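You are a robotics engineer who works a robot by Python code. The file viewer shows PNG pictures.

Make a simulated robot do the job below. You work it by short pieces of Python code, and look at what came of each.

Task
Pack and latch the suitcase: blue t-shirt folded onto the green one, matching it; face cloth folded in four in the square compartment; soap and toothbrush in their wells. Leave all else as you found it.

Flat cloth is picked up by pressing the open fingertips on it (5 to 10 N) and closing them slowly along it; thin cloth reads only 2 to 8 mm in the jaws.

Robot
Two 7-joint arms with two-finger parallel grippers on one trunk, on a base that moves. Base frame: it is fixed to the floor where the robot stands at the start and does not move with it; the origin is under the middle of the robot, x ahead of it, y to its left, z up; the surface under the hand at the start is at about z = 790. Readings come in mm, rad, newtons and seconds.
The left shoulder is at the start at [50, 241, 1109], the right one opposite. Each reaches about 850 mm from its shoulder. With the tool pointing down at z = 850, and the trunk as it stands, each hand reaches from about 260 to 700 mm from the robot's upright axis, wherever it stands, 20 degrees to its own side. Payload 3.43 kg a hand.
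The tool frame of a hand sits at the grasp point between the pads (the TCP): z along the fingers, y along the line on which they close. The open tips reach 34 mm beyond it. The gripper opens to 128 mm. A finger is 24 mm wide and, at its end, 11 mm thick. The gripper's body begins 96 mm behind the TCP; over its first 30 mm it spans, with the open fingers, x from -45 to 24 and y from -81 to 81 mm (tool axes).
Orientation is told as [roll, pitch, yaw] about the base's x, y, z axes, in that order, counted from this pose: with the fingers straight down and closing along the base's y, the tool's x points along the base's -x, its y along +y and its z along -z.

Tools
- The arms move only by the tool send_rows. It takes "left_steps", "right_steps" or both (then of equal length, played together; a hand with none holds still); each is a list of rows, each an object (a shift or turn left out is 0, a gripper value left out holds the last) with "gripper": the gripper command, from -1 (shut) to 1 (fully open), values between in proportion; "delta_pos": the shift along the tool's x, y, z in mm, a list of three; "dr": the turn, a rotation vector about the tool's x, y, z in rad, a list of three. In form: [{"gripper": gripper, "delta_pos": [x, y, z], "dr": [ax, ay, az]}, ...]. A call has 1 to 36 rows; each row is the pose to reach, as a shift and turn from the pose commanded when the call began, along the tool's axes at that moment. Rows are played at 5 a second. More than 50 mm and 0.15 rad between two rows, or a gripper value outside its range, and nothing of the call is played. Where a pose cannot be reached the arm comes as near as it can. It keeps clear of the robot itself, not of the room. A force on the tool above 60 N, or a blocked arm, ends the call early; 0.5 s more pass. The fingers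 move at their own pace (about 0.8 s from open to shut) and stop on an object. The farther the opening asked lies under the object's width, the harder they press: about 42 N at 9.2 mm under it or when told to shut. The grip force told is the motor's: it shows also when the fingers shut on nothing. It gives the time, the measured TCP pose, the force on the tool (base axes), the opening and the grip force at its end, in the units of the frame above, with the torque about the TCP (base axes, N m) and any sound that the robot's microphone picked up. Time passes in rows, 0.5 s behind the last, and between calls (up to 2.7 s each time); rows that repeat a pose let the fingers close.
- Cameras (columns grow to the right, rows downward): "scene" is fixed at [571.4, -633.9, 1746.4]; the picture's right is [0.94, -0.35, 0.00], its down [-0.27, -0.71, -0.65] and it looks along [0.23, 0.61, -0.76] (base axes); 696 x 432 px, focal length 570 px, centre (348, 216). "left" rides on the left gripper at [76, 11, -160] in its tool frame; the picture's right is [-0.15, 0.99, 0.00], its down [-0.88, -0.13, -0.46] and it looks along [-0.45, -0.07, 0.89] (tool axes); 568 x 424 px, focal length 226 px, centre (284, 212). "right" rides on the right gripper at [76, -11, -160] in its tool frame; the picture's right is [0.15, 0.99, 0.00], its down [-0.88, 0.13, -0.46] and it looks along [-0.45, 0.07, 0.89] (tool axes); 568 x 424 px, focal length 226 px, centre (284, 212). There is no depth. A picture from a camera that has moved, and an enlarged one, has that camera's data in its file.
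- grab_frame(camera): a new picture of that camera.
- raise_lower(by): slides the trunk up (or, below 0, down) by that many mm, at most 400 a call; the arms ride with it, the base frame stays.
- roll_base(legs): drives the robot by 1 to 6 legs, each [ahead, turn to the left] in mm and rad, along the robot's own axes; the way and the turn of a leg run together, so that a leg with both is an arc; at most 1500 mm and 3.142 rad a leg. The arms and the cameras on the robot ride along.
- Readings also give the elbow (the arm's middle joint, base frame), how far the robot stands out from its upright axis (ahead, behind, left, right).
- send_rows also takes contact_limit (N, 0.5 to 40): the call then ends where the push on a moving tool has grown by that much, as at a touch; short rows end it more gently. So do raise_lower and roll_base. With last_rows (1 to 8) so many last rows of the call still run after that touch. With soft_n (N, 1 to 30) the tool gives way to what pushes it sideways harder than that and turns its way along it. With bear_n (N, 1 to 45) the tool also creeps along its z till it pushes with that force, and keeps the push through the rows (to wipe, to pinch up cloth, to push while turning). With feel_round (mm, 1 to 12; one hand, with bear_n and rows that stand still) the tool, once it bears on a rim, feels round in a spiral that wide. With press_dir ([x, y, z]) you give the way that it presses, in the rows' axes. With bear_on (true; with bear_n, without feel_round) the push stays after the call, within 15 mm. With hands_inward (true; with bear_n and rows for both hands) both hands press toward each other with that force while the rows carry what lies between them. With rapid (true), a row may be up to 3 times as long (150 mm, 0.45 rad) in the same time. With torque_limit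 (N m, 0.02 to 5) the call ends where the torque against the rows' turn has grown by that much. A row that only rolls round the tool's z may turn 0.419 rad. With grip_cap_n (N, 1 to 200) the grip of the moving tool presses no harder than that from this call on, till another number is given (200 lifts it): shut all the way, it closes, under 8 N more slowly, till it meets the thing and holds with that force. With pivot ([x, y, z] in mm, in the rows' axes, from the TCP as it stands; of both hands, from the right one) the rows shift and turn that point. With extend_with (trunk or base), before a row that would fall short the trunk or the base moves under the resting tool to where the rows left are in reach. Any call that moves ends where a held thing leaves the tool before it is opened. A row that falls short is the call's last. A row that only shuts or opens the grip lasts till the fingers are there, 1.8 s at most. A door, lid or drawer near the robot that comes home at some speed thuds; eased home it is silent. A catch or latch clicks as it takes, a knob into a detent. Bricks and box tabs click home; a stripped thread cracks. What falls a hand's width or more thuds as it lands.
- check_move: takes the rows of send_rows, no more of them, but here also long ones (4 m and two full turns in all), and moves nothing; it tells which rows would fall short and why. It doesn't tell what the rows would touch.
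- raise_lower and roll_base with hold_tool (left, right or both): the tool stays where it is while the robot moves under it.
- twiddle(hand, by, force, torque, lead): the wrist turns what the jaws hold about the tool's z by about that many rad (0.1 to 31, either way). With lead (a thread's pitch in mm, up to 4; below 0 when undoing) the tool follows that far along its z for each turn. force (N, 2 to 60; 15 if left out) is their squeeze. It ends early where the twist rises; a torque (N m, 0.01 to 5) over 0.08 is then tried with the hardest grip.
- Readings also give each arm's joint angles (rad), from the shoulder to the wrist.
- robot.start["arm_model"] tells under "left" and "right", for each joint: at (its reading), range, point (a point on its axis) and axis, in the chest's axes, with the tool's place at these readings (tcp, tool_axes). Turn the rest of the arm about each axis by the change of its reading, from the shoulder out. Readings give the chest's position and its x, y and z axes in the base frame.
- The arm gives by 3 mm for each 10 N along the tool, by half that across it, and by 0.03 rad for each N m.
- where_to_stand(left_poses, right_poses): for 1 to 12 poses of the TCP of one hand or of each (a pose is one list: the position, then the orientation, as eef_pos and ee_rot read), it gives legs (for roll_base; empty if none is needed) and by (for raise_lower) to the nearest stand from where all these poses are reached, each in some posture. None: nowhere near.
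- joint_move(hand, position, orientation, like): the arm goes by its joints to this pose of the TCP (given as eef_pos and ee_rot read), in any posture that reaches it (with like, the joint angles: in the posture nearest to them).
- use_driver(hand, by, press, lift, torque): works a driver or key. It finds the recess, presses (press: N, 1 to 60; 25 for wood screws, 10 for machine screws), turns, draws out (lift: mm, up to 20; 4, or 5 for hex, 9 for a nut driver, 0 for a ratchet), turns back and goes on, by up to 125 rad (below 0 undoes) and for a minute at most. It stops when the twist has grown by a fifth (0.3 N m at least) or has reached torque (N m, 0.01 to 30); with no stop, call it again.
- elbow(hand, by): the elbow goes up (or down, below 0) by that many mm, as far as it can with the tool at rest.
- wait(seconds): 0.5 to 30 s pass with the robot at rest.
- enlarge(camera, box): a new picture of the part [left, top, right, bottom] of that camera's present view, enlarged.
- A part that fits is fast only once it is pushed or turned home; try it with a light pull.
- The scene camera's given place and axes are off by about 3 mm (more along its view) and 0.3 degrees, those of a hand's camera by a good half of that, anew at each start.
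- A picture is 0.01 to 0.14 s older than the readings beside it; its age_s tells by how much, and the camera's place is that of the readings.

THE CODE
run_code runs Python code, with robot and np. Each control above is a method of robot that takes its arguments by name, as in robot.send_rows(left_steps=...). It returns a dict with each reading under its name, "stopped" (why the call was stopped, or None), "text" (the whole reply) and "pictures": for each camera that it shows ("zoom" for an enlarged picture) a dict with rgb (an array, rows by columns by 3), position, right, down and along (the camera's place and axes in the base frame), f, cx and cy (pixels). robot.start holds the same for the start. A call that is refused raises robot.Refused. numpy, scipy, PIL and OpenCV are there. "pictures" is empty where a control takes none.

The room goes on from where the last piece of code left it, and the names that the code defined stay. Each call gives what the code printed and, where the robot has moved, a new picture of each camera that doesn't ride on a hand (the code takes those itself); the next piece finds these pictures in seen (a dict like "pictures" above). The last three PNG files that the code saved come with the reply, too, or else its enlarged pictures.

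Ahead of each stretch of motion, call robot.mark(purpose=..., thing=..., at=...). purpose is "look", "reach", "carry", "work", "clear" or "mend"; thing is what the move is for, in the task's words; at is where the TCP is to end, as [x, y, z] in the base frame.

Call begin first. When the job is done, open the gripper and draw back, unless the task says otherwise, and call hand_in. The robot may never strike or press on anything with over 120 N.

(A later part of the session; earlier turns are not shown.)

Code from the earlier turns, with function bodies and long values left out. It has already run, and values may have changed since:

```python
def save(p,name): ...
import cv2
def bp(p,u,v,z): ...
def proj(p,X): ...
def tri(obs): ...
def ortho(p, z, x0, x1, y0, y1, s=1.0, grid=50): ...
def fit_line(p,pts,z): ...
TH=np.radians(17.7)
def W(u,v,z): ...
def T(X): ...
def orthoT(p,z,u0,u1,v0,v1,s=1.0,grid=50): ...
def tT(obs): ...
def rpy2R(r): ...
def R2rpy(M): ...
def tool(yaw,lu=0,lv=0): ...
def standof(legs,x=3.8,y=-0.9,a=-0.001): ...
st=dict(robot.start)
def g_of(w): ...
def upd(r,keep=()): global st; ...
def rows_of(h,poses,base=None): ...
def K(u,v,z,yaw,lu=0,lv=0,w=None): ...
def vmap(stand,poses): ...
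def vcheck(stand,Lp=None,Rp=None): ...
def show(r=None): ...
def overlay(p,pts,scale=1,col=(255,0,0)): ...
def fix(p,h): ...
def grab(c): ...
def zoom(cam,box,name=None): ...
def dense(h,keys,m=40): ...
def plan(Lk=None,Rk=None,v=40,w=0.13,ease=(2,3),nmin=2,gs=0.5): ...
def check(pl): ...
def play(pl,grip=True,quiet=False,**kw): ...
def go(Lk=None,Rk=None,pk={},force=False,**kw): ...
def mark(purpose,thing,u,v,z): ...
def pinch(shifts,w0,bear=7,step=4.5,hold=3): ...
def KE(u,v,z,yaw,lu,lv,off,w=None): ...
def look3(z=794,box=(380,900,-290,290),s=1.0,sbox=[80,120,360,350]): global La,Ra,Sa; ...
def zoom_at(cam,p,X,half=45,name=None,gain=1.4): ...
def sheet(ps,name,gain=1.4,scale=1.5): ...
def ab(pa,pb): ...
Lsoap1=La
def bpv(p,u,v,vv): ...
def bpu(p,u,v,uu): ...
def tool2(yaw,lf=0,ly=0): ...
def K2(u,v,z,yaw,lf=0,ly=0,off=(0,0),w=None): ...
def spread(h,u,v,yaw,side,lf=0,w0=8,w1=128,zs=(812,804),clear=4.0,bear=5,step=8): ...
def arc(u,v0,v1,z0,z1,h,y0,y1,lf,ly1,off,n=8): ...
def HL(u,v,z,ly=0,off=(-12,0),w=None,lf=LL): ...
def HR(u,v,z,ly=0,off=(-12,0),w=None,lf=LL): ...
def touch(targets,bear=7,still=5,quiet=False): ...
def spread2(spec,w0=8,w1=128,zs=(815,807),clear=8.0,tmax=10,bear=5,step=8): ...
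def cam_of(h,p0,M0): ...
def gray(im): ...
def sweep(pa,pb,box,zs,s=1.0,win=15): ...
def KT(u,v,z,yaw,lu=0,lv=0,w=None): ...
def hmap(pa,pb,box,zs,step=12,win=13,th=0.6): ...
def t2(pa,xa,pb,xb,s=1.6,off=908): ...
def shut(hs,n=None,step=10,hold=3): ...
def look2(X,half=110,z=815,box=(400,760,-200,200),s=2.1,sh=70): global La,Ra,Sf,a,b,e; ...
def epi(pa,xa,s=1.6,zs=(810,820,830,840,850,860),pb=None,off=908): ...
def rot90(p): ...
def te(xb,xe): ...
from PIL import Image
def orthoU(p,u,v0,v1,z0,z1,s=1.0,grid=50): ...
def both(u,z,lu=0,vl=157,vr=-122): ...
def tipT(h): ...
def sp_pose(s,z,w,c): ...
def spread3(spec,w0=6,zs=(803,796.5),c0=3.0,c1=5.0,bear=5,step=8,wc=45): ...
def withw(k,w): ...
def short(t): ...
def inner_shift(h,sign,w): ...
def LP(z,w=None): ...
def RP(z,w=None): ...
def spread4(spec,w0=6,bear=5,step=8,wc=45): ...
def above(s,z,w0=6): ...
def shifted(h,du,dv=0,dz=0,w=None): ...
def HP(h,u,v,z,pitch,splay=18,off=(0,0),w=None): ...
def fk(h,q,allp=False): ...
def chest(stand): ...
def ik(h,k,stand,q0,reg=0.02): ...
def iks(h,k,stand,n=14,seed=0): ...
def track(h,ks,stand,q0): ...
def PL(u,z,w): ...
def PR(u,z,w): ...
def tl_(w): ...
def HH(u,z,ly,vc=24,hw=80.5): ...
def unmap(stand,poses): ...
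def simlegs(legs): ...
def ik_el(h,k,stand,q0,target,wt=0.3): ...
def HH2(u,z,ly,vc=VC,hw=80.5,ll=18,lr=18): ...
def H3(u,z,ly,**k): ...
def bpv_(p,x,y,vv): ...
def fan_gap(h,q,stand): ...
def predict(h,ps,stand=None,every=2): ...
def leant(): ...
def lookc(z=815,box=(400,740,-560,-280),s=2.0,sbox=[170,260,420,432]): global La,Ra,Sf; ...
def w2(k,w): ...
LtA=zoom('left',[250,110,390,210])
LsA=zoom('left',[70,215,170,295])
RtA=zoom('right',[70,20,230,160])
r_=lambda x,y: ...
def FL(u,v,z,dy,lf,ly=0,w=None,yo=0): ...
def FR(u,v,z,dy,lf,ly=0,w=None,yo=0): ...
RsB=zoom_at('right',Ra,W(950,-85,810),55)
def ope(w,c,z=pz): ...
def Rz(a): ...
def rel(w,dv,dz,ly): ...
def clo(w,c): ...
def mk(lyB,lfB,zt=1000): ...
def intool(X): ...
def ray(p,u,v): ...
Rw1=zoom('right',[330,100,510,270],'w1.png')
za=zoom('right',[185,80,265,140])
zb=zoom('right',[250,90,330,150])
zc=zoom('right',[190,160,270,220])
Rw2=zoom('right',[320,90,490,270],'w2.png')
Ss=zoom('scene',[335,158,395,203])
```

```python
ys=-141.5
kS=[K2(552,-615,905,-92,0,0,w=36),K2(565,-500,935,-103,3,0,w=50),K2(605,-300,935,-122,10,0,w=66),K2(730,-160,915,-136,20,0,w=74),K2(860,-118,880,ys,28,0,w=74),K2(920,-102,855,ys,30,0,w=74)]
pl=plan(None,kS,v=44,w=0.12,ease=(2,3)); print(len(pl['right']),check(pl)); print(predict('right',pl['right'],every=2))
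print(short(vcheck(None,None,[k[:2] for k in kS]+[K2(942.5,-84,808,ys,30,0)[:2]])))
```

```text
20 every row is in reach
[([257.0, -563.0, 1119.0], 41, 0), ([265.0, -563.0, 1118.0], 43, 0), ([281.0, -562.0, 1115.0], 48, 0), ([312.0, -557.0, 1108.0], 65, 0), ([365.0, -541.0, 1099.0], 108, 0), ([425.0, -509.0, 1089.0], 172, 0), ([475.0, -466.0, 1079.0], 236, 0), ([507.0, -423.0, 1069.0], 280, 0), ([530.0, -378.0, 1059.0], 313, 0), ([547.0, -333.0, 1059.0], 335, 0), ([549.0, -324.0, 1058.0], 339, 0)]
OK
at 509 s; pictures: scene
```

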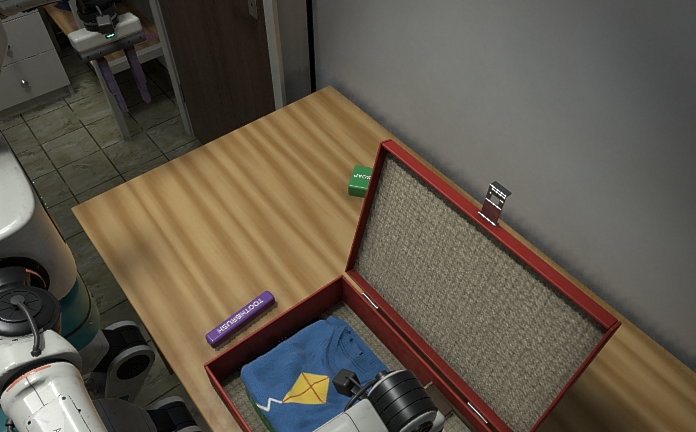

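```python
def lid_dist(P):
    # lid as a slab: hinge line at (729,873), along d, 290 long, 25 deep, v -296..-710
    d=np.array([70,282.]);d/=np.linalg.norm(d); nrm=np.array([d[1],-d[0]])
    q=P[:,[0,2]]-[729,873]; s=q@d; t=q@nrm
    ds=np.maximum(0,np.maximum(-s,s-291)); dt=np.maximum(0,np.maximum(-t,t-25)); dv=np.maximum(0,np.maximum(P[:,1]+296,-710-P[:,1]))
    return np.sqrt(ds**2+dt**2+dv**2)
def hand_pts(k,h='right'):
    sy=-11 if h=='right' else 11
    loc=[(x,y,z) for x in (-45,24) for y in (-81,81) for z in (-96,-126)]+[(76+dx,sy+dy,-160+dz) for dx in (-22,22) for dy in (-22,22) for dz in (-25,10)]
    return np.array([T(k[0]+k[1]@np.array(l,float)) for l in loc])
def lid_check(h,ps):
    x,y,a=st['robot x, y, heading']; u,v,_=T([x,y,0]); stand=(u,v,np.degrees(a-TH),st['chest position'][2])
    q=np.array(st[h+'_joint angles']); out=[]
    for k in ps:
        q,ep,er=ik(h,k,stand,q,reg=0.004); c,C=chest(stand); pts=[T(c+C@x) for x in fk(h,q,True)[2]]
        out.append((round(lid_dist(np.linspace(pts[3],pts[5],20)).min()-55),round(lid_dist(hand_pts(k,h)).min())))
    return out
print(lid_check('right',pl['right']+[K2(942.5,-84,808,ys,30,0)]))
```

```text
[(187, 129), (190, 131), (191, 131), (189, 128), (187, 124), (185, 120), (182, 116), (178, 111), (172, 103), (163, 92), (146, 74), (128, 58), (110, 56), (92, 39), (72, 29), (52, 36), (38, 56), (30, 83), (28, 102), (27, 111), (42, 149)]
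at 509 s; pictures: none, as the robot has not moved
```

```python
kS=[K2(552,-615,905,-92,0,0,w=36),K2(562,-500,935,-103,3,0,w=50),K2(600,-280,935,-122,10,0,w=66),K2(725,-130,915,-136,20,0,w=74),K2(860,-100,882,ys,28,0,w=74),K2(921,-100,853,ys,30,0,w=74)]
pl=plan(None,kS,v=44,w=0.12,ease=(2,3)); t_=check(pl); print(t_, lid_check('right',pl['right'])[10:])
assert 'every row' in t_
mark('reach','soap',929,-95,837)
play(pl); leant()
Ra=grab('right'); Rs3=zoom_at('right',Ra,W(939.5,-86.5,815),55); 
Image.fromarray(np.hstack([Ra['rgb'],Rs3['rgb']])).save('s.png')
Image.fromarray(np.clip(np.hstack([orthoT(Rs3,z,880,1010,-150,-20,4.5,10) for z in (822,790)])*1.3,0,255).astype(np.uint8)).save('o2.png')
```

```text
every row is in reach [(163, 92), (151, 82), (139, 81), (126, 73), (108, 61), (86, 55), (67, 60), (48, 71), (36, 90), (30, 106), (28, 113)]
t 513.2 stopped None base [203.6 -10.9] -0.6 chest z 1113.1
  left tip [599.6 260.2 976.3] z [0.01, -0.17, -0.98] y [-1.0, 0.0, -0.01] w 40.9 gf 0.1 F [ 0.6  0.3 -1.1] elb [ 393.9  507.3 1147. ] q [1.79, 1.15, -1.4, 1.95, -1.23, 1.74, -0.7]
  right tip [920.6 -98.2 847.6] z [0.38, 0.32, -0.87] y [0.63, -0.78, -0.01] w 72.8 gf 0.1 F [-0.5 -1.   1. ] elb [ 548.3 -314.6 1061. ] q [1.38, 0.26, -1.21, 0.84, -1.82, 1.16, -0.18]
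[]
at 513 s; pictures: scene, s.png, o2.png
```

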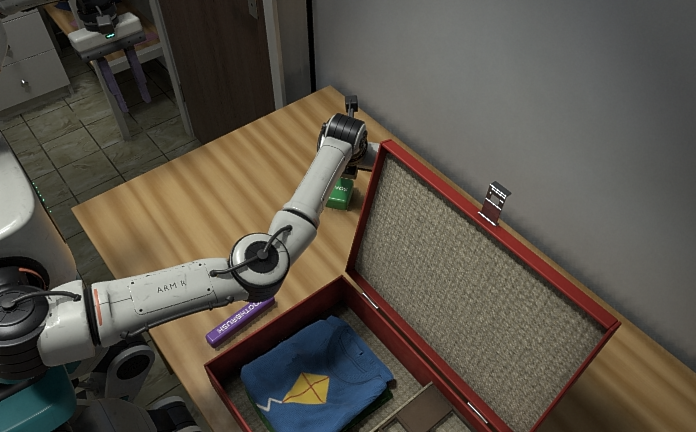

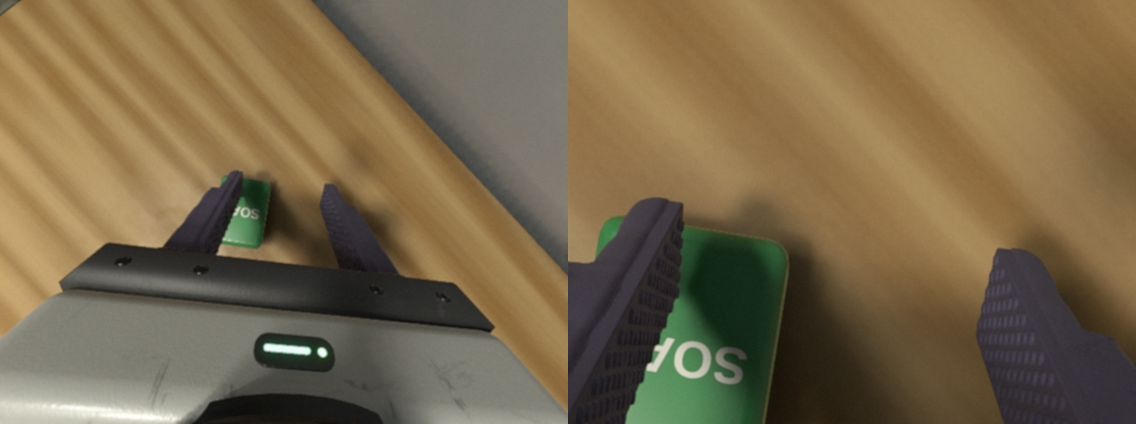

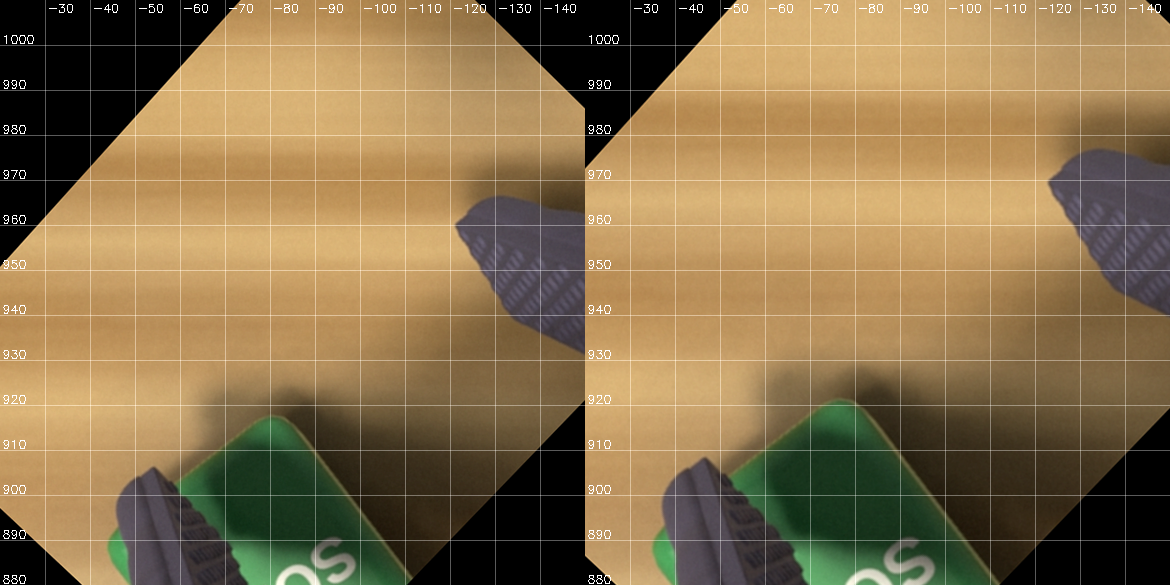

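```python
print(st['text'])
Ss2=zoom('scene',[310,170,370,215]); Rs3=zoom_at('right',Ra,W(880,-84,815),50)
Image.fromarray(np.hstack([Ss2['rgb'][:424],Rs3['rgb']])).save('s.png')
Image.fromarray(np.clip(np.hstack([orthoT(p,822,820,950,-150,-20,5,10) for p in (Ss2,Rs3)])*1.3,0,255).astype(np.uint8)).save('o2.png')
```

```text
t: 513.2
left_eef_pos: [490.1, 435.7, 1009.8]
left_ee_rot: [-0.007, 0.174, 1.878]
left_ft_force: [0.5, 0.5, -1.1]
left_moment: [-0.27, 0.07, 0.02]
left_gripper_width: 40.9
left_finger_force: 0.1
left_joint angles: [1.789, 1.154, -1.401, 1.948, -1.232, 1.74, -0.7]
left_elbow: [221.0, 603.0, 1147.0]
right_eef_pos: [897.8, 172.2, 877.2]
right_ee_rot: [-0.009, 0.517, -2.159]
right_ft_force: [-0.2, -1.1, 1.0]
right_moment: [0.01, 0.06, 0.14]
right_gripper_width: 72.8
right_finger_force: 0.1
right_joint angles: [1.375, 0.265, -1.213, 0.841, -1.822, 1.157, -0.175]
right_elbow: [618.0, -133.0, 1061.0]
right joints allow a turn about the tool's z of: [3.142, -2.793]
trunk travel left (down, up): [-284.0, 117.0]
robot x, y, heading: [197.3, 51.5, 0.299]
stands out: [760.0, 280.0, 580.0, 380.0]
chest position: [194.0, 53.4, 1113.1]
chest axes: [[0.9548, 0.2974, 0.0], [-0.2974, 0.9548, 0.0], [0.0, 0.0, 1.0]]
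stops so far: 1
at 513 s; pictures: s.png, o2.png
```

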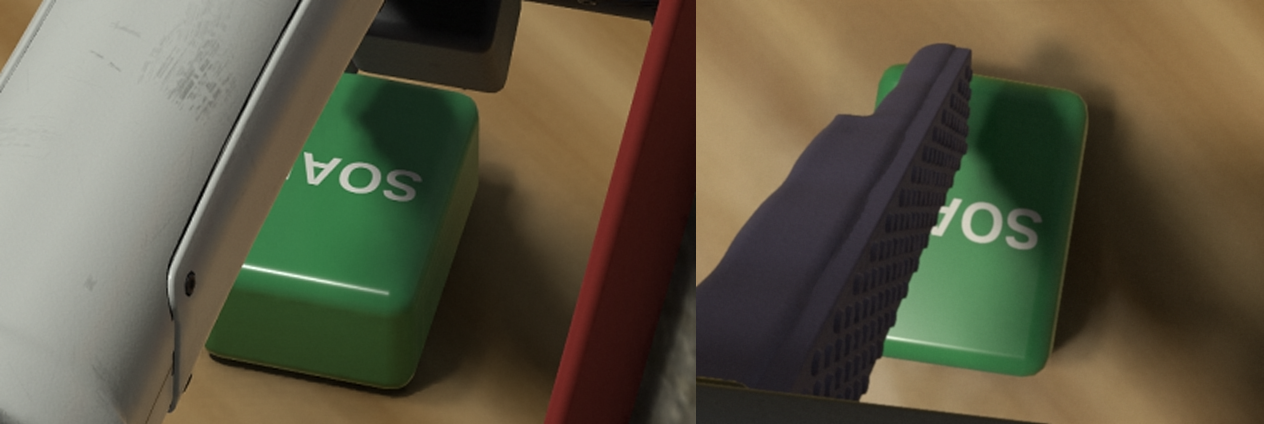

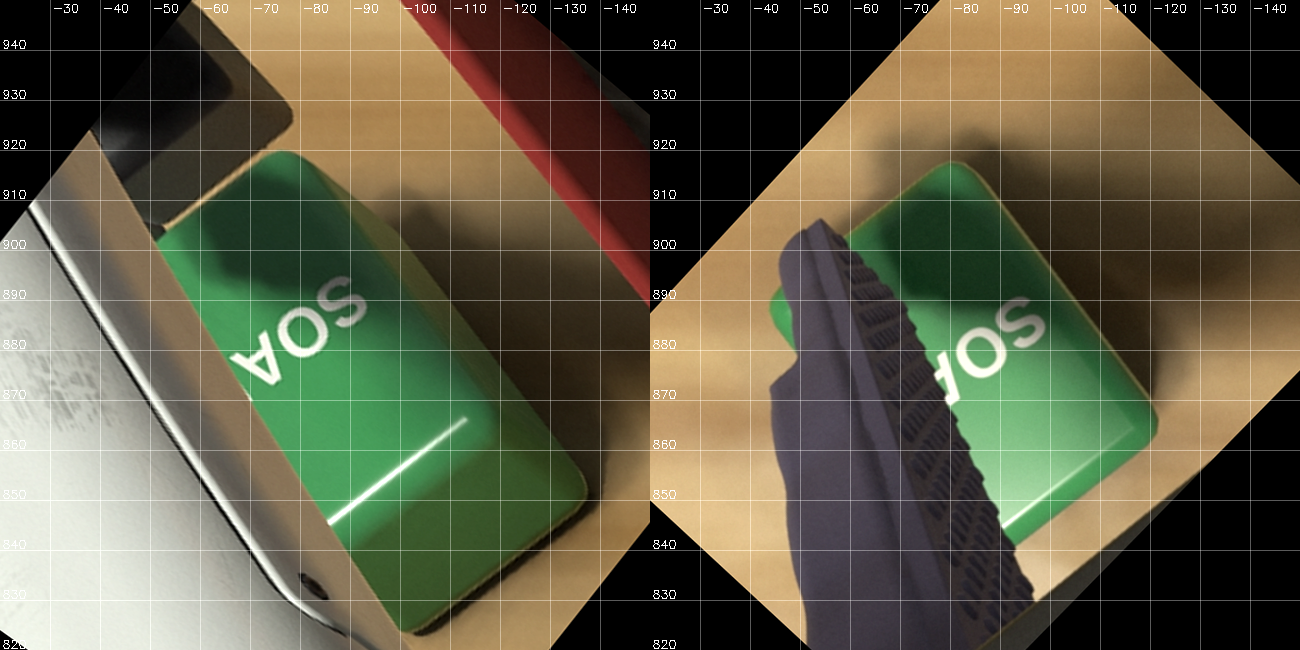

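```python
e1=np.array([np.cos(np.radians(38.4)),np.sin(np.radians(38.4))]); sc_=np.array([876.5,-82.7]); g_=sc_+2.5*e1; ys=-141.6
mark('reach','soap',g_[0]-8,g_[1]-6.5,839)
go(None,[K2(896,-83,846,ys,25,0),K2(g_[0]+1,g_[1]+0.5,834,ys,20,0),K2(g_[0],g_[1],820,ys,18,0),K2(g_[0],g_[1],808,ys,18,0)],pk=dict(v=16,w=0.06,ease=(1,2)))
Ra=grab('right'); Rs4=zoom_at('right',Ra,W(876.5,-82.7,818),65)
Image.fromarray(np.hstack([Rs4['rgb'],np.clip(orthoT(Rs4,820,824,930,-136,-30,4,10)*1.3,0,255).astype(np.uint8)[:424]])).save('s.png')
```

```text
7 rows; every row is in reach
t 515.2 stopped None base [203.6 -10.9] -0.6 chest z 1113.1
  left tip [599.6 260.2 976.3] z [0.01, -0.17, -0.98] y [-1.0, 0.0, -0.01] w 40.9 gf 0.2 F [ 0.6  0.2 -1.2] elb [ 393.9  507.3 1147. ] q [1.79, 1.15, -1.4, 1.95, -1.23, 1.74, -0.7]
  right tip [878.5 -80.7 807.7] z [0.25, 0.19, -0.95] y [0.62, -0.78, 0.0] w 72.8 gf 0.2 F [-1.1 -0.9  1.8] elb [ 553.  -286.7 1059. ] q [1.38, 0.18, -1.3, 0.82, -1.86, 1.29, -0.07]
at 515 s; pictures: scene, s.png
```

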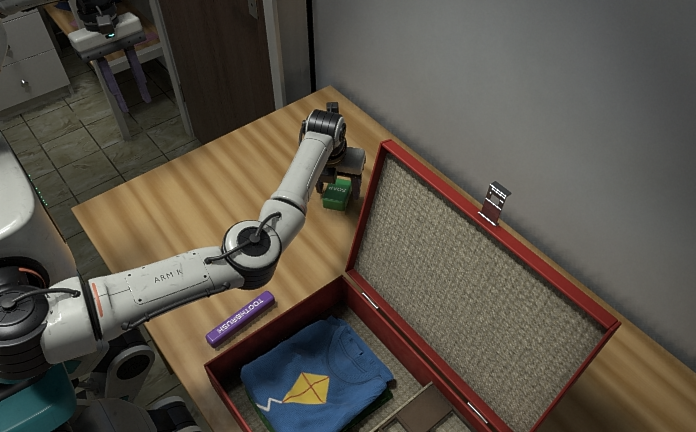

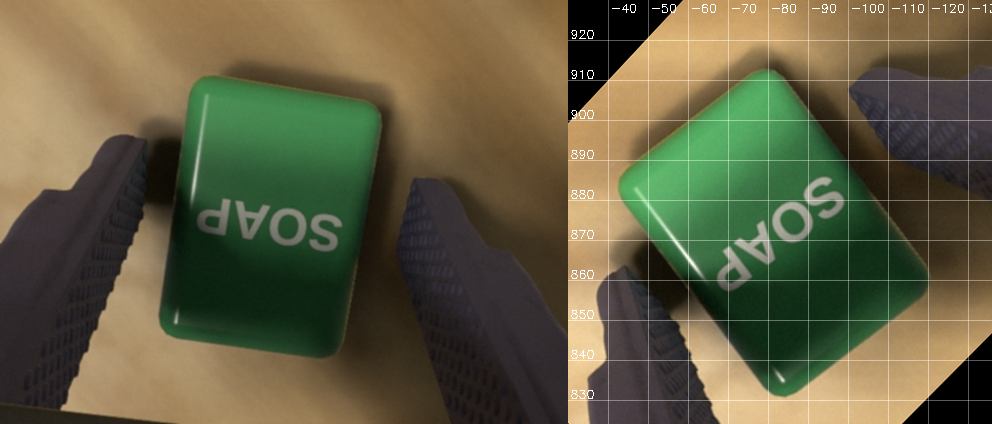

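```python
def tool_of(p,x,y,zt,h='right'):
    P0=np.array(st[h+'_eef_pos']); M=rpy2R(st[h+'_ee_rot']); o=M.T@(np.array(p['position'])-P0); d=M.T@ray(p,x,y); return np.round(o+d*(zt-o[2])/d[2],1)
print(tool_of(Rs4,147,140,32),tool_of(Rs4,414,180,32),Rs4.get('age_s'))
e2=np.array([e1[1],-e1[0]]); d_=-3*e1-3*e2
ps=[shifted('right',d_[0]*f,d_[1]*f,0,w) for f,w in [(0.6,64),(1,56),(1,48),(1,40)]]+[shifted('right',d_[0],d_[1],0,0)]*2
play({'right':ps},grip_cap_n=20)
Ra=grab('right'); Rs5=zoom_at('right',Ra,W(874,-82,818),60)
Image.fromarray(np.hstack([Rs5['rgb'],np.clip(orthoT(Rs5,819,824,930,-136,-30,4,10)*1.3,0,255).astype(np.uint8)[:424]])).save('s.png')
```

```text
[ 12.4 -38.6  32. ] [11.8 34.8 32. ] 0.099
t 517.8 stopped None base [203.6 -10.9] -0.6 chest z 1113.1
  left tip [599.6 260.2 976.3] z [0.01, -0.17, -0.98] y [-1.0, 0.0, -0.01] w 40.9 gf 0.0 F [ 0.6  0.3 -1.1] elb [ 393.9  507.3 1147. ] q [1.79, 1.15, -1.4, 1.95, -1.23, 1.74, -0.7]
  right tip [874.7 -80.7 808.4] z [0.25, 0.18, -0.95] y [0.62, -0.79, 0.01] w 51.4 gf 21.0 F [-0.3 -1.   0.9] elb [ 552.1 -289.6 1059. ] q [1.38, 0.18, -1.31, 0.84, -1.86, 1.3, -0.05]
  > left_mean force: [0.46, 0.51, -1.16]
  > right_mean force: [-0.06, -0.97, 0.93]
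at 518 s; pictures: scene, s.png
```

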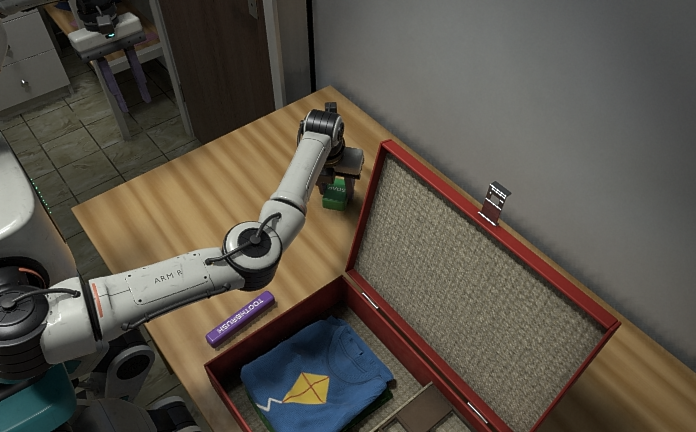

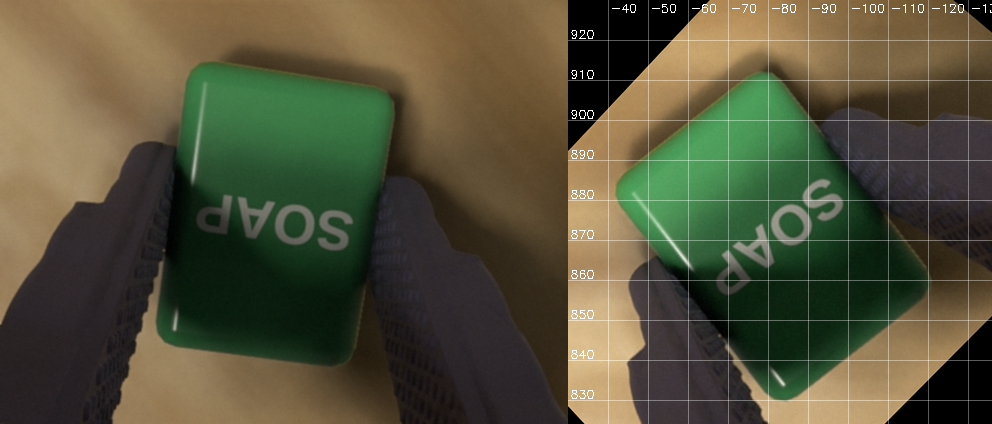

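```python
kS=[K2(870,-81,835,ys,18,0),K2(835,-88,885,-143,18,0),K2(720,-130,918,-150,18,0),K2(612,-280,925,-163,18,0),K2(598,-480,922,-175,18,0),K2(645,-608,905,-180,18,0),K2(671,-627.5,880,-180,18,0)]
pl=plan(None,kS,v=42,w=0.12,ease=(3,4)); t_=check(pl); print(len(pl['right']),t_, lid_check('right',pl['right'])); print(predict('right',pl['right'],every=3))
assert 'every row' in t_
```

```text
23 every row is in reach [(66, 120), (67, 114), (70, 101), (79, 86), (95, 78), (114, 80), (136, 90), (157, 87), (174, 99), (190, 122), (204, 139), (213, 141), (218, 145), (222, 148), (224, 151), (226, 152), (225, 151), (215, 140), (198, 124), (181, 107), (164, 90), (152, 78), (146, 72)]
[([555.0, -295.0, 1062.0], 346, 0), ([547.0, -344.0, 1087.0], 332, 0), ([508.0, -426.0, 1088.0], 279, 0), ([428.0, -508.0, 1094.0], 175, 0), ([312.0, -557.0, 1110.0], 65, 0), ([235.0, -563.0, 1124.0], 39, 0), ([245.0, -563.0, 1121.0], 40, 0), ([292.0, -561.0, 1110.0], 52, 0), ([296.0, -560.0, 1108.0], 55, 0)]
at 518 s; pictures: scene
```

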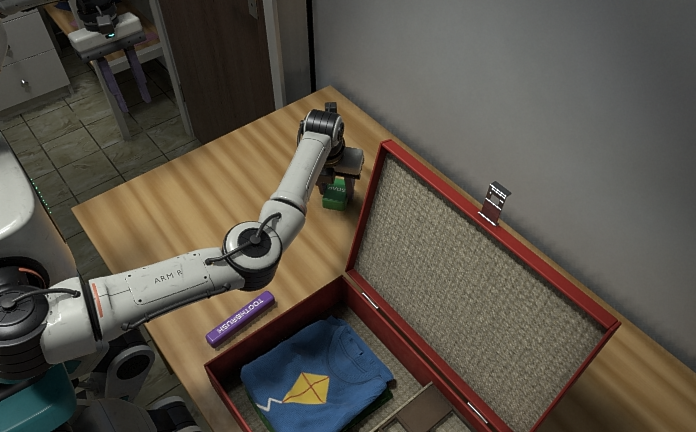

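```python
kS=kS[:4]+[K2(596,-480,922,-175,18,0),K2(608,-590,910,-180,18,0),K2(628,-622,895,-180,18,0)]
pl=plan(None,kS,v=42,w=0.12,ease=(3,4)); t_=check(pl); print(t_); assert 'every row' in t_
mark('carry','soap',664,-627.5,881)
play(pl); leant()
Ra=grab('right'); Rw3=zoom('right',[200,70,370,240])
Image.fromarray(np.hstack([np.clip(Rw3['rgb']*1.4,0,255).astype(np.uint8),Ra['rgb']])).save('s.png')
tz=tipT('right')[2]
Image.fromarray(np.clip(np.hstack([orthoT(Rw3,839,580,730,-700,-550,5,10),orthoT(Rw3,tz+10.6,580,730,-700,-550,5,10)])*1.5,0,255).astype(np.uint8)).save('o2.png')
```

```text
every row is in reach
t 522.9 stopped None base [203.6 -10.9] -0.6 chest z 1111.5
  left tip [599.6 260.2 976.3] z [0.01, -0.17, -0.98] y [-1.0, 0.0, -0.01] w 40.9 gf 0.1 F [ 0.1  0.8 -1. ] elb [ 394.8  507.  1146. ] q [1.79, 1.15, -1.4, 1.95, -1.23, 1.74, -0.7]
  right tip [ 625.6 -621.2  895.1] z [0.31, -0.0, -0.95] y [-0.0, -1.0, 0.0] w 51.4 gf 20.7 F [-1.1  0.5 -1.3] elb [ 248.5 -560.1 1120. ] q [1.22, 1.64, -1.12, 1.5, -1.51, 1.36, -0.14]
[]
at 523 s; pictures: scene, s.png, o2.png
```

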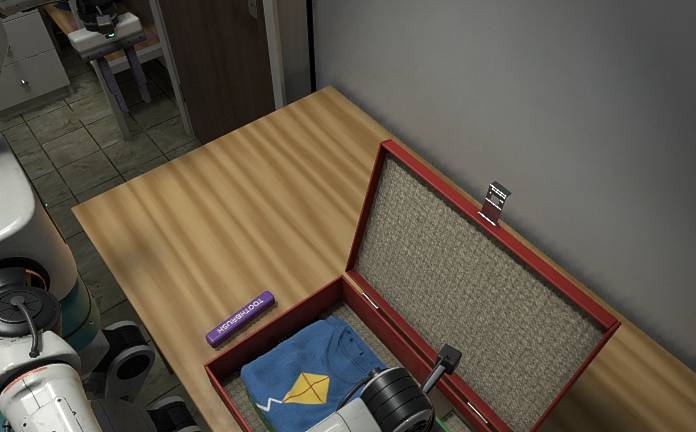

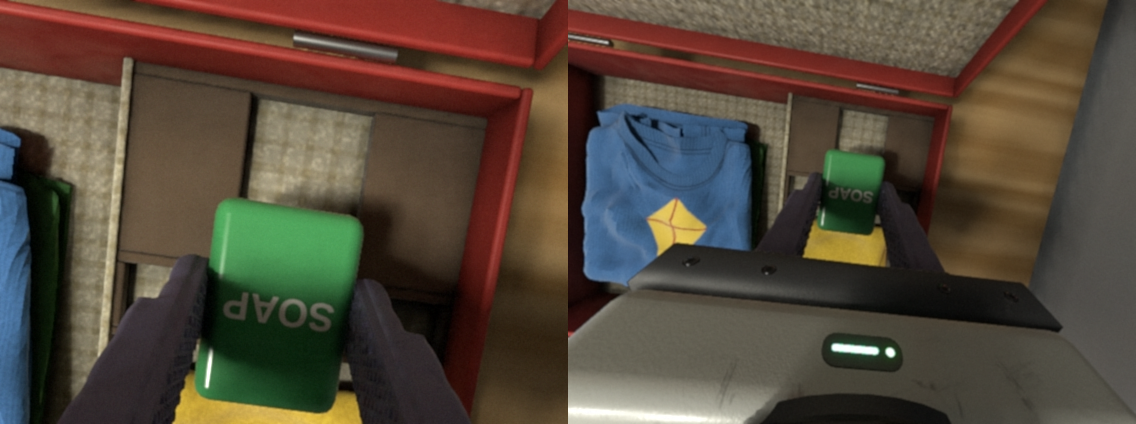

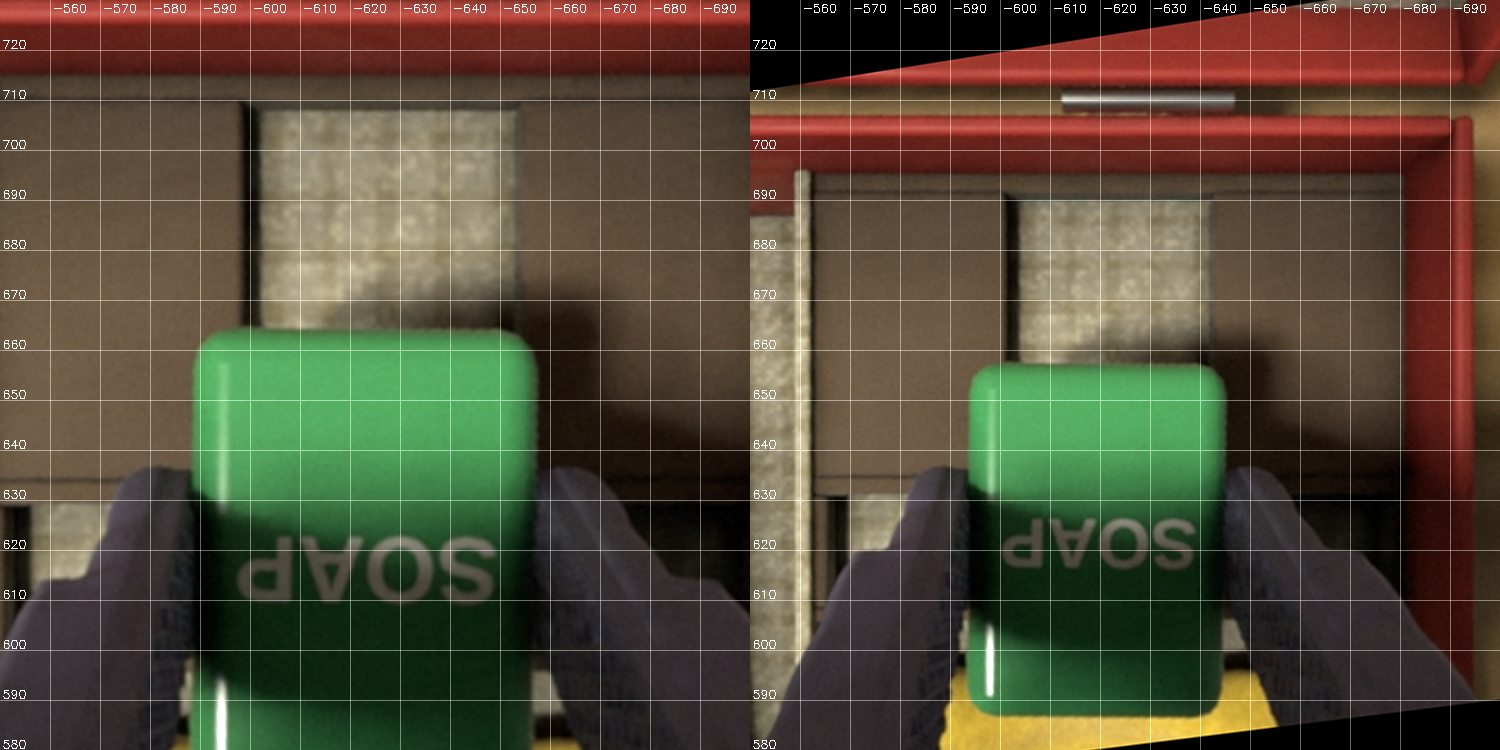

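```python
print(tipT('right'))
ks=[shifted('right',30,-5,-8),shifted('right',47,-7,-22),shifted('right',49.7,-7,-32)]
go(None,ks,pk=dict(v=16,ease=(1,2)))
Ra=grab('right'); Rw4=zoom('right',[220,110,350,250])
tz=st and T(np.array(st['right_eef_pos'])+34*rpy2R(st['right_ee_rot'])[:,2])[2]
Image.fromarray(np.clip(np.hstack([orthoT(Rw4,839,610,730,-690,-570,6,10),orthoT(Rw4,tz+10.6,610,730,-690,-570,6,10)])*1.5,0,255).astype(np.uint8)).save('o2.png')
```

```text
[ 628. -622.  895.]
6 rows; every row is in reach
t 524.5 stopped None base [203.6 -10.9] -0.6 chest z 1111.5
  left tip [599.6 260.1 976.3] z [0.01, -0.17, -0.98] y [-1.0, 0.0, -0.01] w 40.9 gf 0.1 F [ 0.1  0.8 -1. ] elb [ 394.8  507.  1146. ] q [1.79, 1.15, -1.4, 1.95, -1.23, 1.74, -0.7]
  right tip [ 675.5 -628.9  862.8] z [0.31, -0.0, -0.95] y [-0.0, -1.0, 0.0] w 51.4 gf 20.0 F [-0.2  0.7  0.5] elb [ 300.3 -555.6 1100. ] q [1.19, 1.46, -1.11, 1.3, -1.58, 1.33, -0.18]
at 524 s; pictures: scene, o2.png
```

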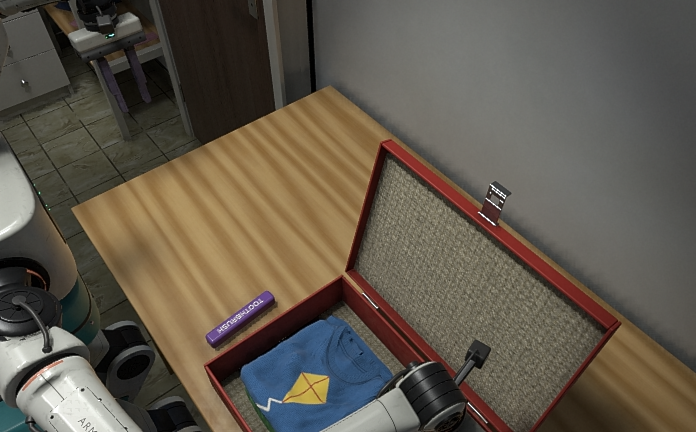

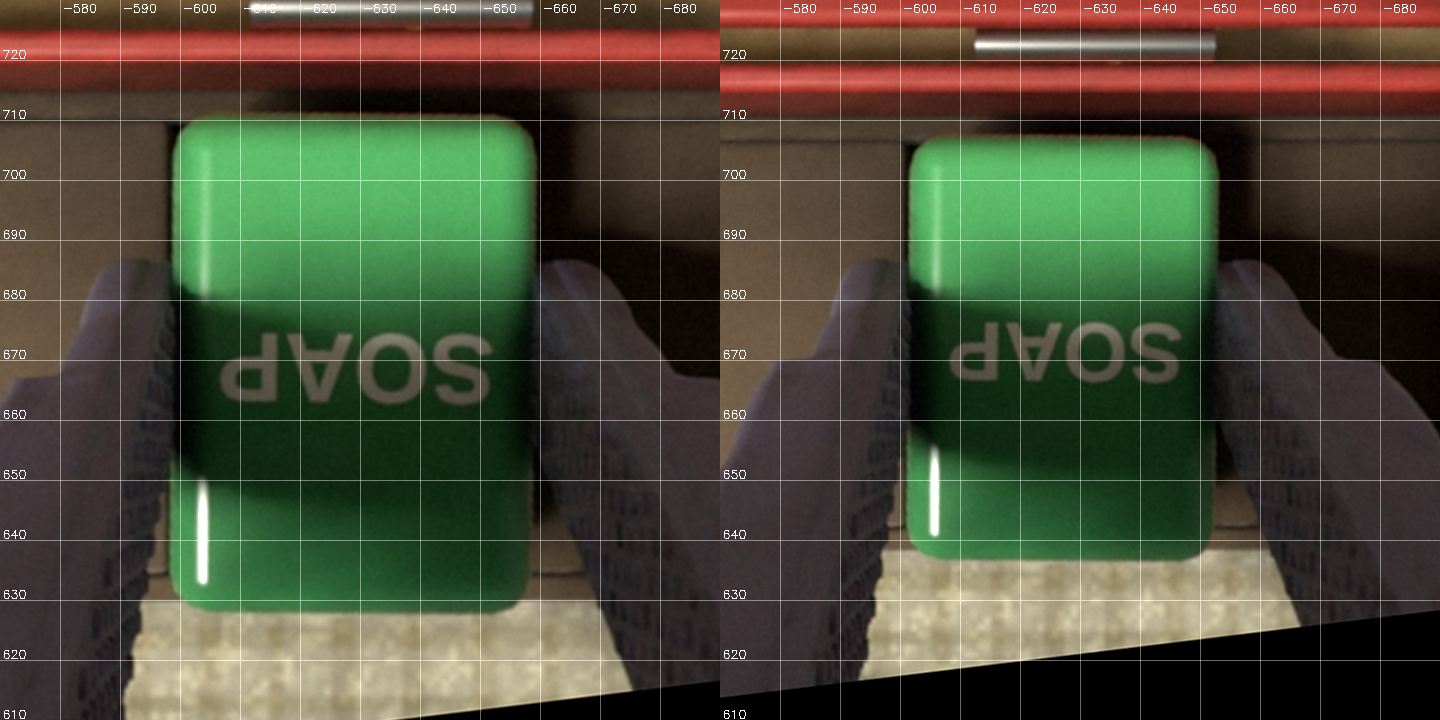

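```python
ps=[shifted('right',0,1.1,dz) for dz in (-3,-6.5,-10,-13,-15.5,-17.5)]
play({'right':ps},contact_limit=6)
```

```text
Traceback (most recent call last):
  File "code197", line 3, in <module>
    play({'right':ps},contact_limit=6)
    ~~~~^^^^^^^^^^^^^^^^^^^^^^^^^^^^^^
  File "code12", line 50, in play
    if not grip or all(abs(x[2]-GR[h])<1e-6 for x in seg): seg=[x[:2] for x in seg]
                   ~~~^^^^^^^^^^^^^^^^^^^^^^^^^^^^^^^^^^^
  File "code12", line 50, in <genexpr>
    if not grip or all(abs(x[2]-GR[h])<1e-6 for x in seg): seg=[x[:2] for x in seg]
                           ~~~~^~~~~~
TypeError: unsupported operand type(s) for -: 'NoneType' and 'float'
at 524 s; pictures: none, as the robot has not moved
```

```python
r=play({'right':ps},grip=False,contact_limit=6)
```

```text
t 525.9 stopped None base [203.6 -10.9] -0.6 chest z 1111.6
  left tip [599.3 260.5 976.3] z [0.01, -0.18, -0.98] y [-1.0, 0.0, -0.01] w 40.9 gf 0.1 F [ 0.1  0.8 -1. ] elb [ 394.8  507.  1146. ] q [1.79, 1.15, -1.4, 1.95, -1.23, 1.74, -0.7]
  right tip [ 676.  -627.3  848.6] z [0.31, -0.0, -0.95] y [-0.0, -1.0, 0.0] w 51.4 gf 20.3 F [-0.4  0.8  6.2] elb [ 300.3 -555.6 1098. ] q [1.16, 1.46, -1.12, 1.3, -1.57, 1.28, -0.18]
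at 526 s; pictures: scene
```

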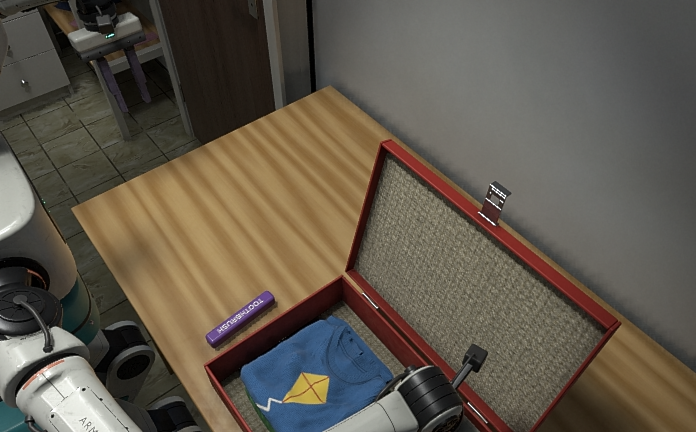

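```python
St2=zoom('scene',[195,280,290,355])
for nm in ['LtA','RtA']:
    p=globals()[nm]; print(nm,p['rgb'].shape,T(p['position']))
Image.fromarray(np.hstack([np.clip(p['rgb'][:424]*1.3,0,255).astype(np.uint8) for p in (St2,LtA,RtA)])).save('s.png')
Image.fromarray(np.clip(np.hstack([orthoT(p,810,440,630,-260,-180,4.5,10) for p in (St2,LtA,RtA)])*1.3,0,255).astype(np.uint8)).save('o2.png')
```

```text
LtA (424, 568, 3) [ 575.8 -166.6 1204.9]
RtA (424, 568, 3) [ 657.9 -423.9 1180.9]
at 526 s; pictures: s.png, o2.png
```

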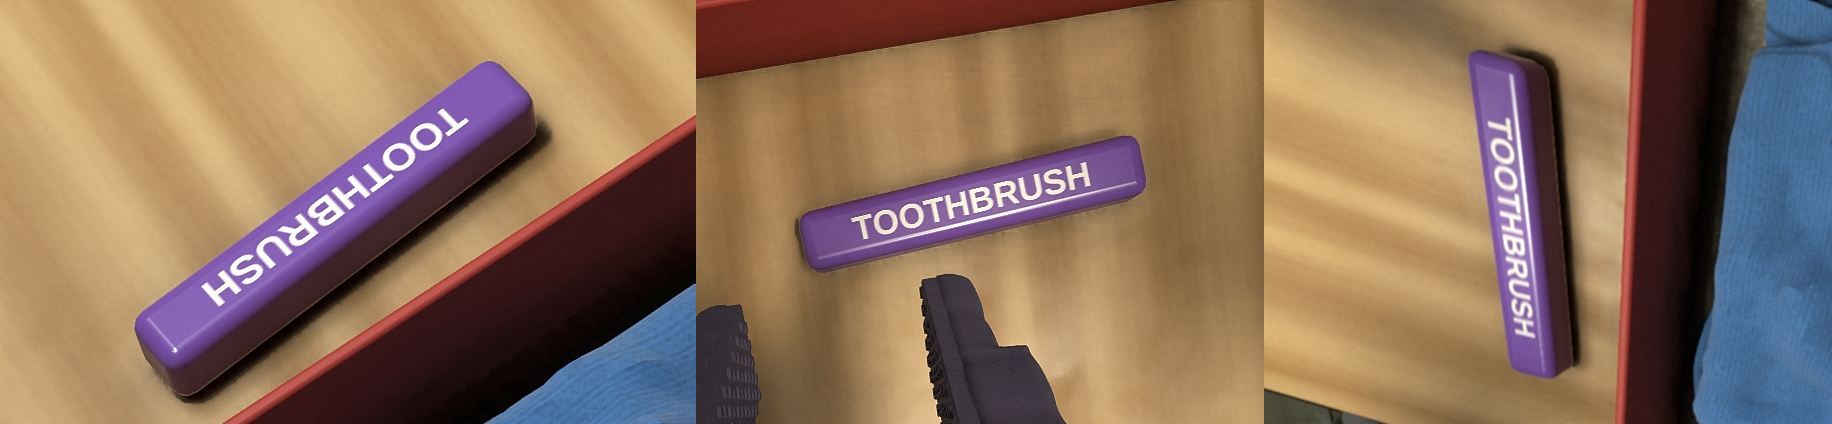

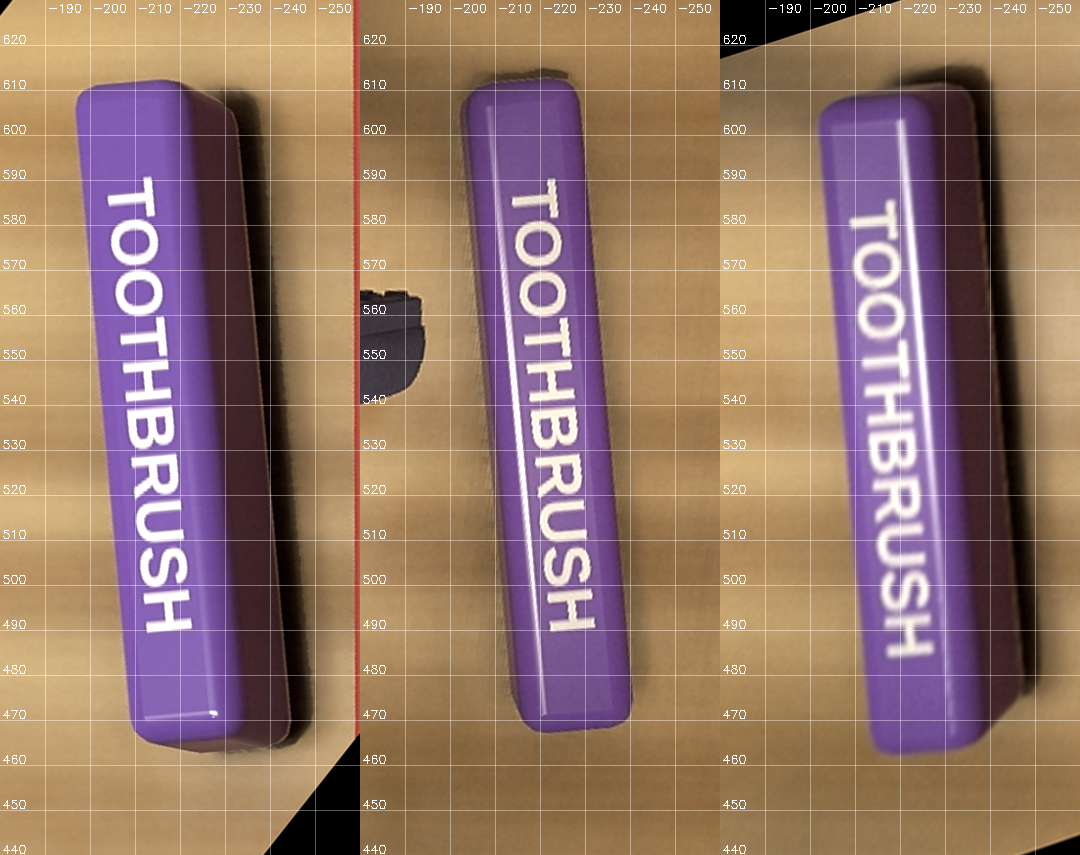

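```python
mark('clear','soap',650,-627,935)
play({'right':[shifted('right',0,0,1.5,57),shifted('right',0,0,2.5,64),shifted('right',-2,0,9,66),shifted('right',-7,0,24,66),shifted('right',-14,2,42,66)]},quiet=True)
Ra=grab('right'); Rw5=zoom('right',[210,100,370,260])
Image.fromarray(np.clip(np.hstack([orthoT(Rw5,839,580,730,-710,-540,5,10),orthoT(Rw5,859,580,730,-710,-540,5,10)])*1.5,0,255).astype(np.uint8)).save('o4.png')
mark('reach','toothbrush',586,-216.6,836)
ks=[K2(640,-590,912,-180,14,0,w=62),K2(605,-430,915,-178,7,0,w=54),K2(588,-270,900,-176,1,0,w=48),K2(586,-222,872,-175.2,0,0,w=48),K2(586,-216.6,845,-175.2,0,0,w=48)]
go(None,ks,pk=dict(v=42,ease=(1,3))); leant()
Ra=grab('right'); Rt3=zoom('right',[200,110,370,280])
Image.fromarray(np.clip(np.hstack([orthoT(Rt3,811,490,640,-270,-170,5,10)])*1.3,0,255).astype(np.uint8)).save('o2.png')
```

```text
13 rows; every row is in reach
t 530.6 stopped None base [203.6 -10.9] -0.6 chest z 1112.3
  left tip [599.5 260.1 976.4] z [0.01, -0.17, -0.98] y [-1.0, 0.0, -0.01] w 40.9 gf 0.1 F [ 0.9  0.5 -0.9] elb [ 394.8  507.  1145. ] q [1.77, 1.15, -1.38, 1.95, -1.24, 1.75, -0.7]
  right tip [ 585.6 -215.3  844.3] z [0.01, -0.0, -1.0] y [0.08, -1.0, 0.0] w 47.6 gf 0.2 F [-0.1 -0.5  2.3] elb [ 451.4 -480.  1061. ] q [1.29, 0.89, -1.24, 2.11, -1.67, 1.75, 1.1]
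[]
at 531 s; pictures: scene, o4.png, o2.png
```

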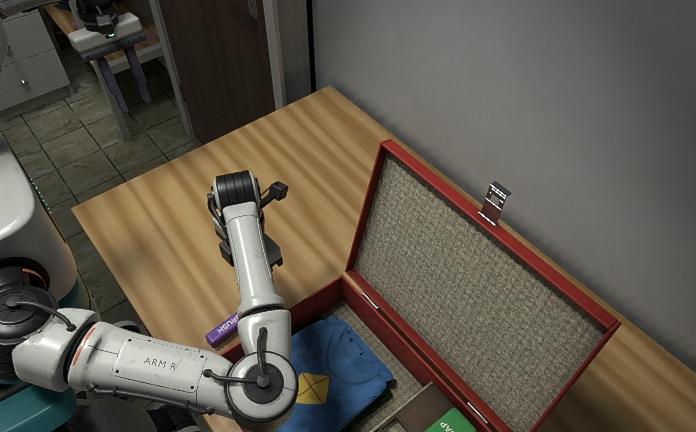

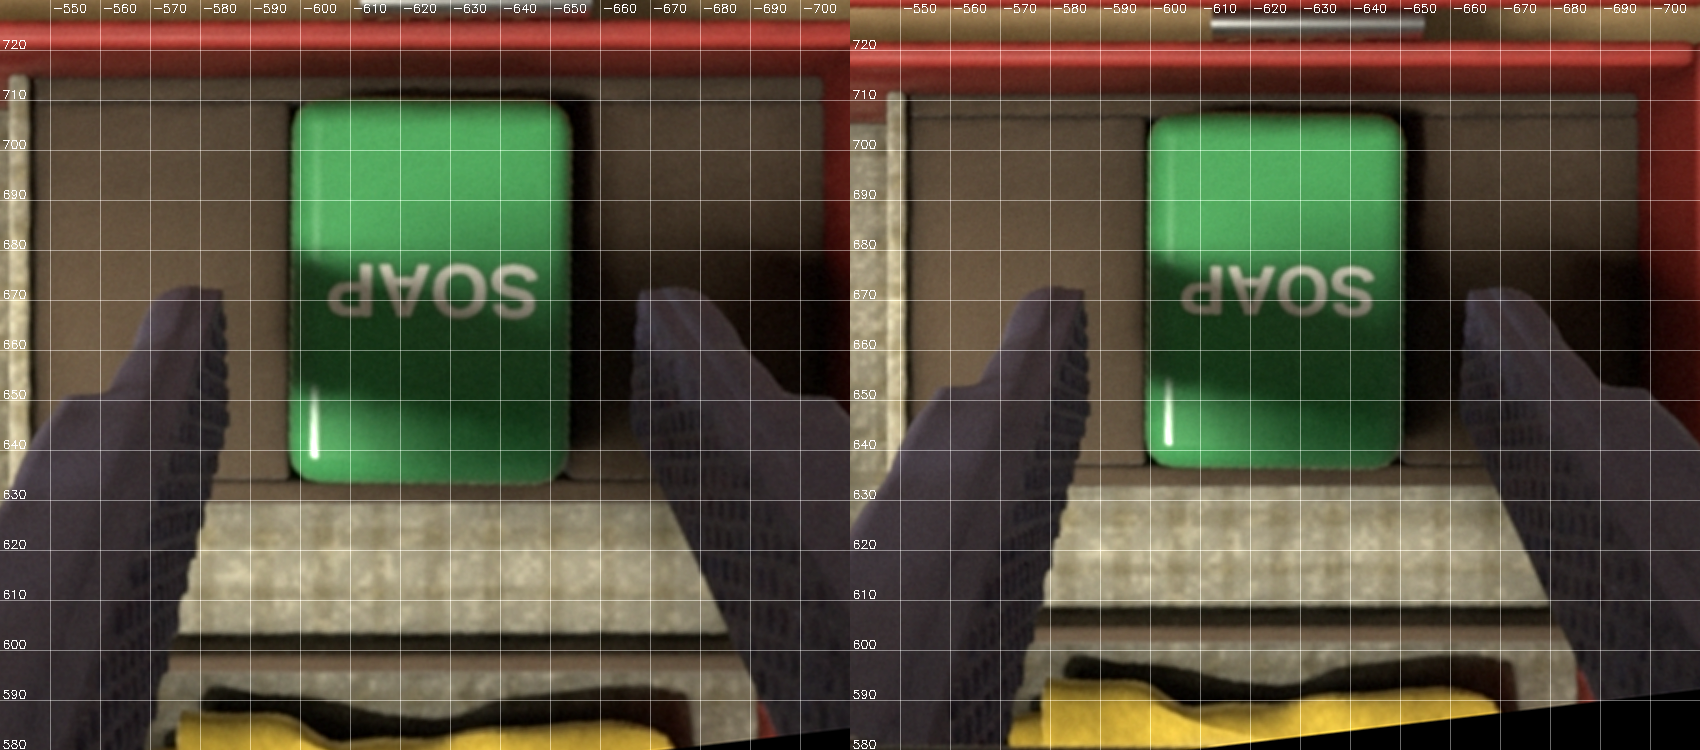

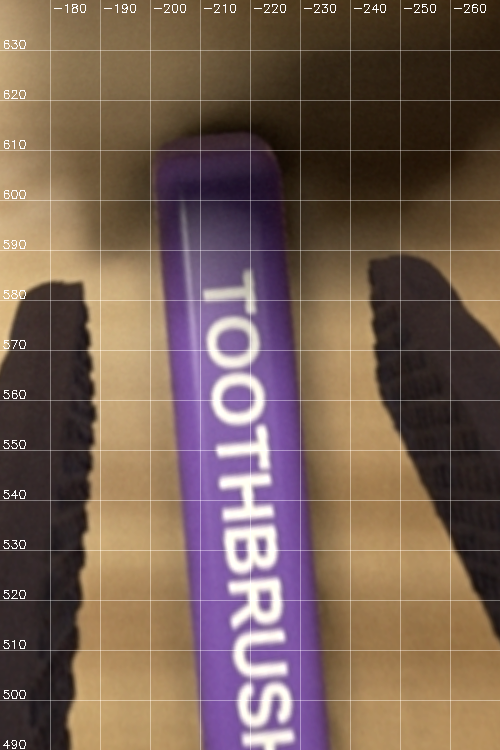

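```python
go(None,[K2(586,-217.4,820,-175.3,0,0,w=46),K2(586,-217.6,801.5,-175.3,0,0,w=40)],pk=dict(v=16,ease=(1,2)))
play({'right':[shifted('right',0,0,0,w) for w in (32,24,0,0)]},grip_cap_n=18)
Ra=grab('right'); Rt4=zoom('right',[200,110,370,280])
Image.fromarray(np.hstack([np.clip(orthoT(Rt4,811,490,640,-270,-170,5,10)*1.3,0,255).astype(np.uint8),cv2.resize(Rt4['rgb'],(1004,750))])).save('o2.png')
```

```text
5 rows; every row is in reach
t 531.9 stopped None base [203.6 -10.9] -0.6 chest z 1113.5
  left tip [599.6 260.1 976.3] z [0.01, -0.17, -0.98] y [-1.0, 0.0, -0.01] w 40.9 gf 0.1 F [ 0.5 -0.2 -0.5] elb [ 394.8  507.  1146. ] q [1.77, 1.15, -1.38, 1.95, -1.24, 1.75, -0.7]
  right tip [ 585.8 -216.9  800.4] z [0.0, -0.0, -1.0] y [0.08, -1.0, 0.0] w 40.2 gf 0.0 F [-0.1  0.1  0.3] elb [ 444.8 -481.  1047. ] q [1.22, 0.9, -1.31, 2.09, -1.77, 1.66, 1.07]
t 533.5 stopped None base [203.6 -10.9] -0.6 chest z 1113.4
  left tip [599.6 260.2 976.3] z [0.01, -0.17, -0.98] y [-1.0, 0.0, -0.01] w 40.9 gf 0.1 F [ 0.5 -0.2 -0.5] elb [ 394.8  507.  1145. ] q [1.77, 1.15, -1.38, 1.95, -1.24, 1.75, -0.7]
  right tip [ 585.8 -216.8  800.4] z [0.0, -0.0, -1.0] y [0.08, -1.0, 0.0] w 25.2 gf 15.3 F [-0.1  0.1  0.3] elb [ 444.8 -481.  1047. ] q [1.22, 0.9, -1.31, 2.09, -1.77, 1.66, 1.07]
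  > left_mean force: [0.51, -0.02, -0.42]
  > right_mean force: [-0.08, 0.12, 0.39]
at 534 s; pictures: scene, o2.png
```

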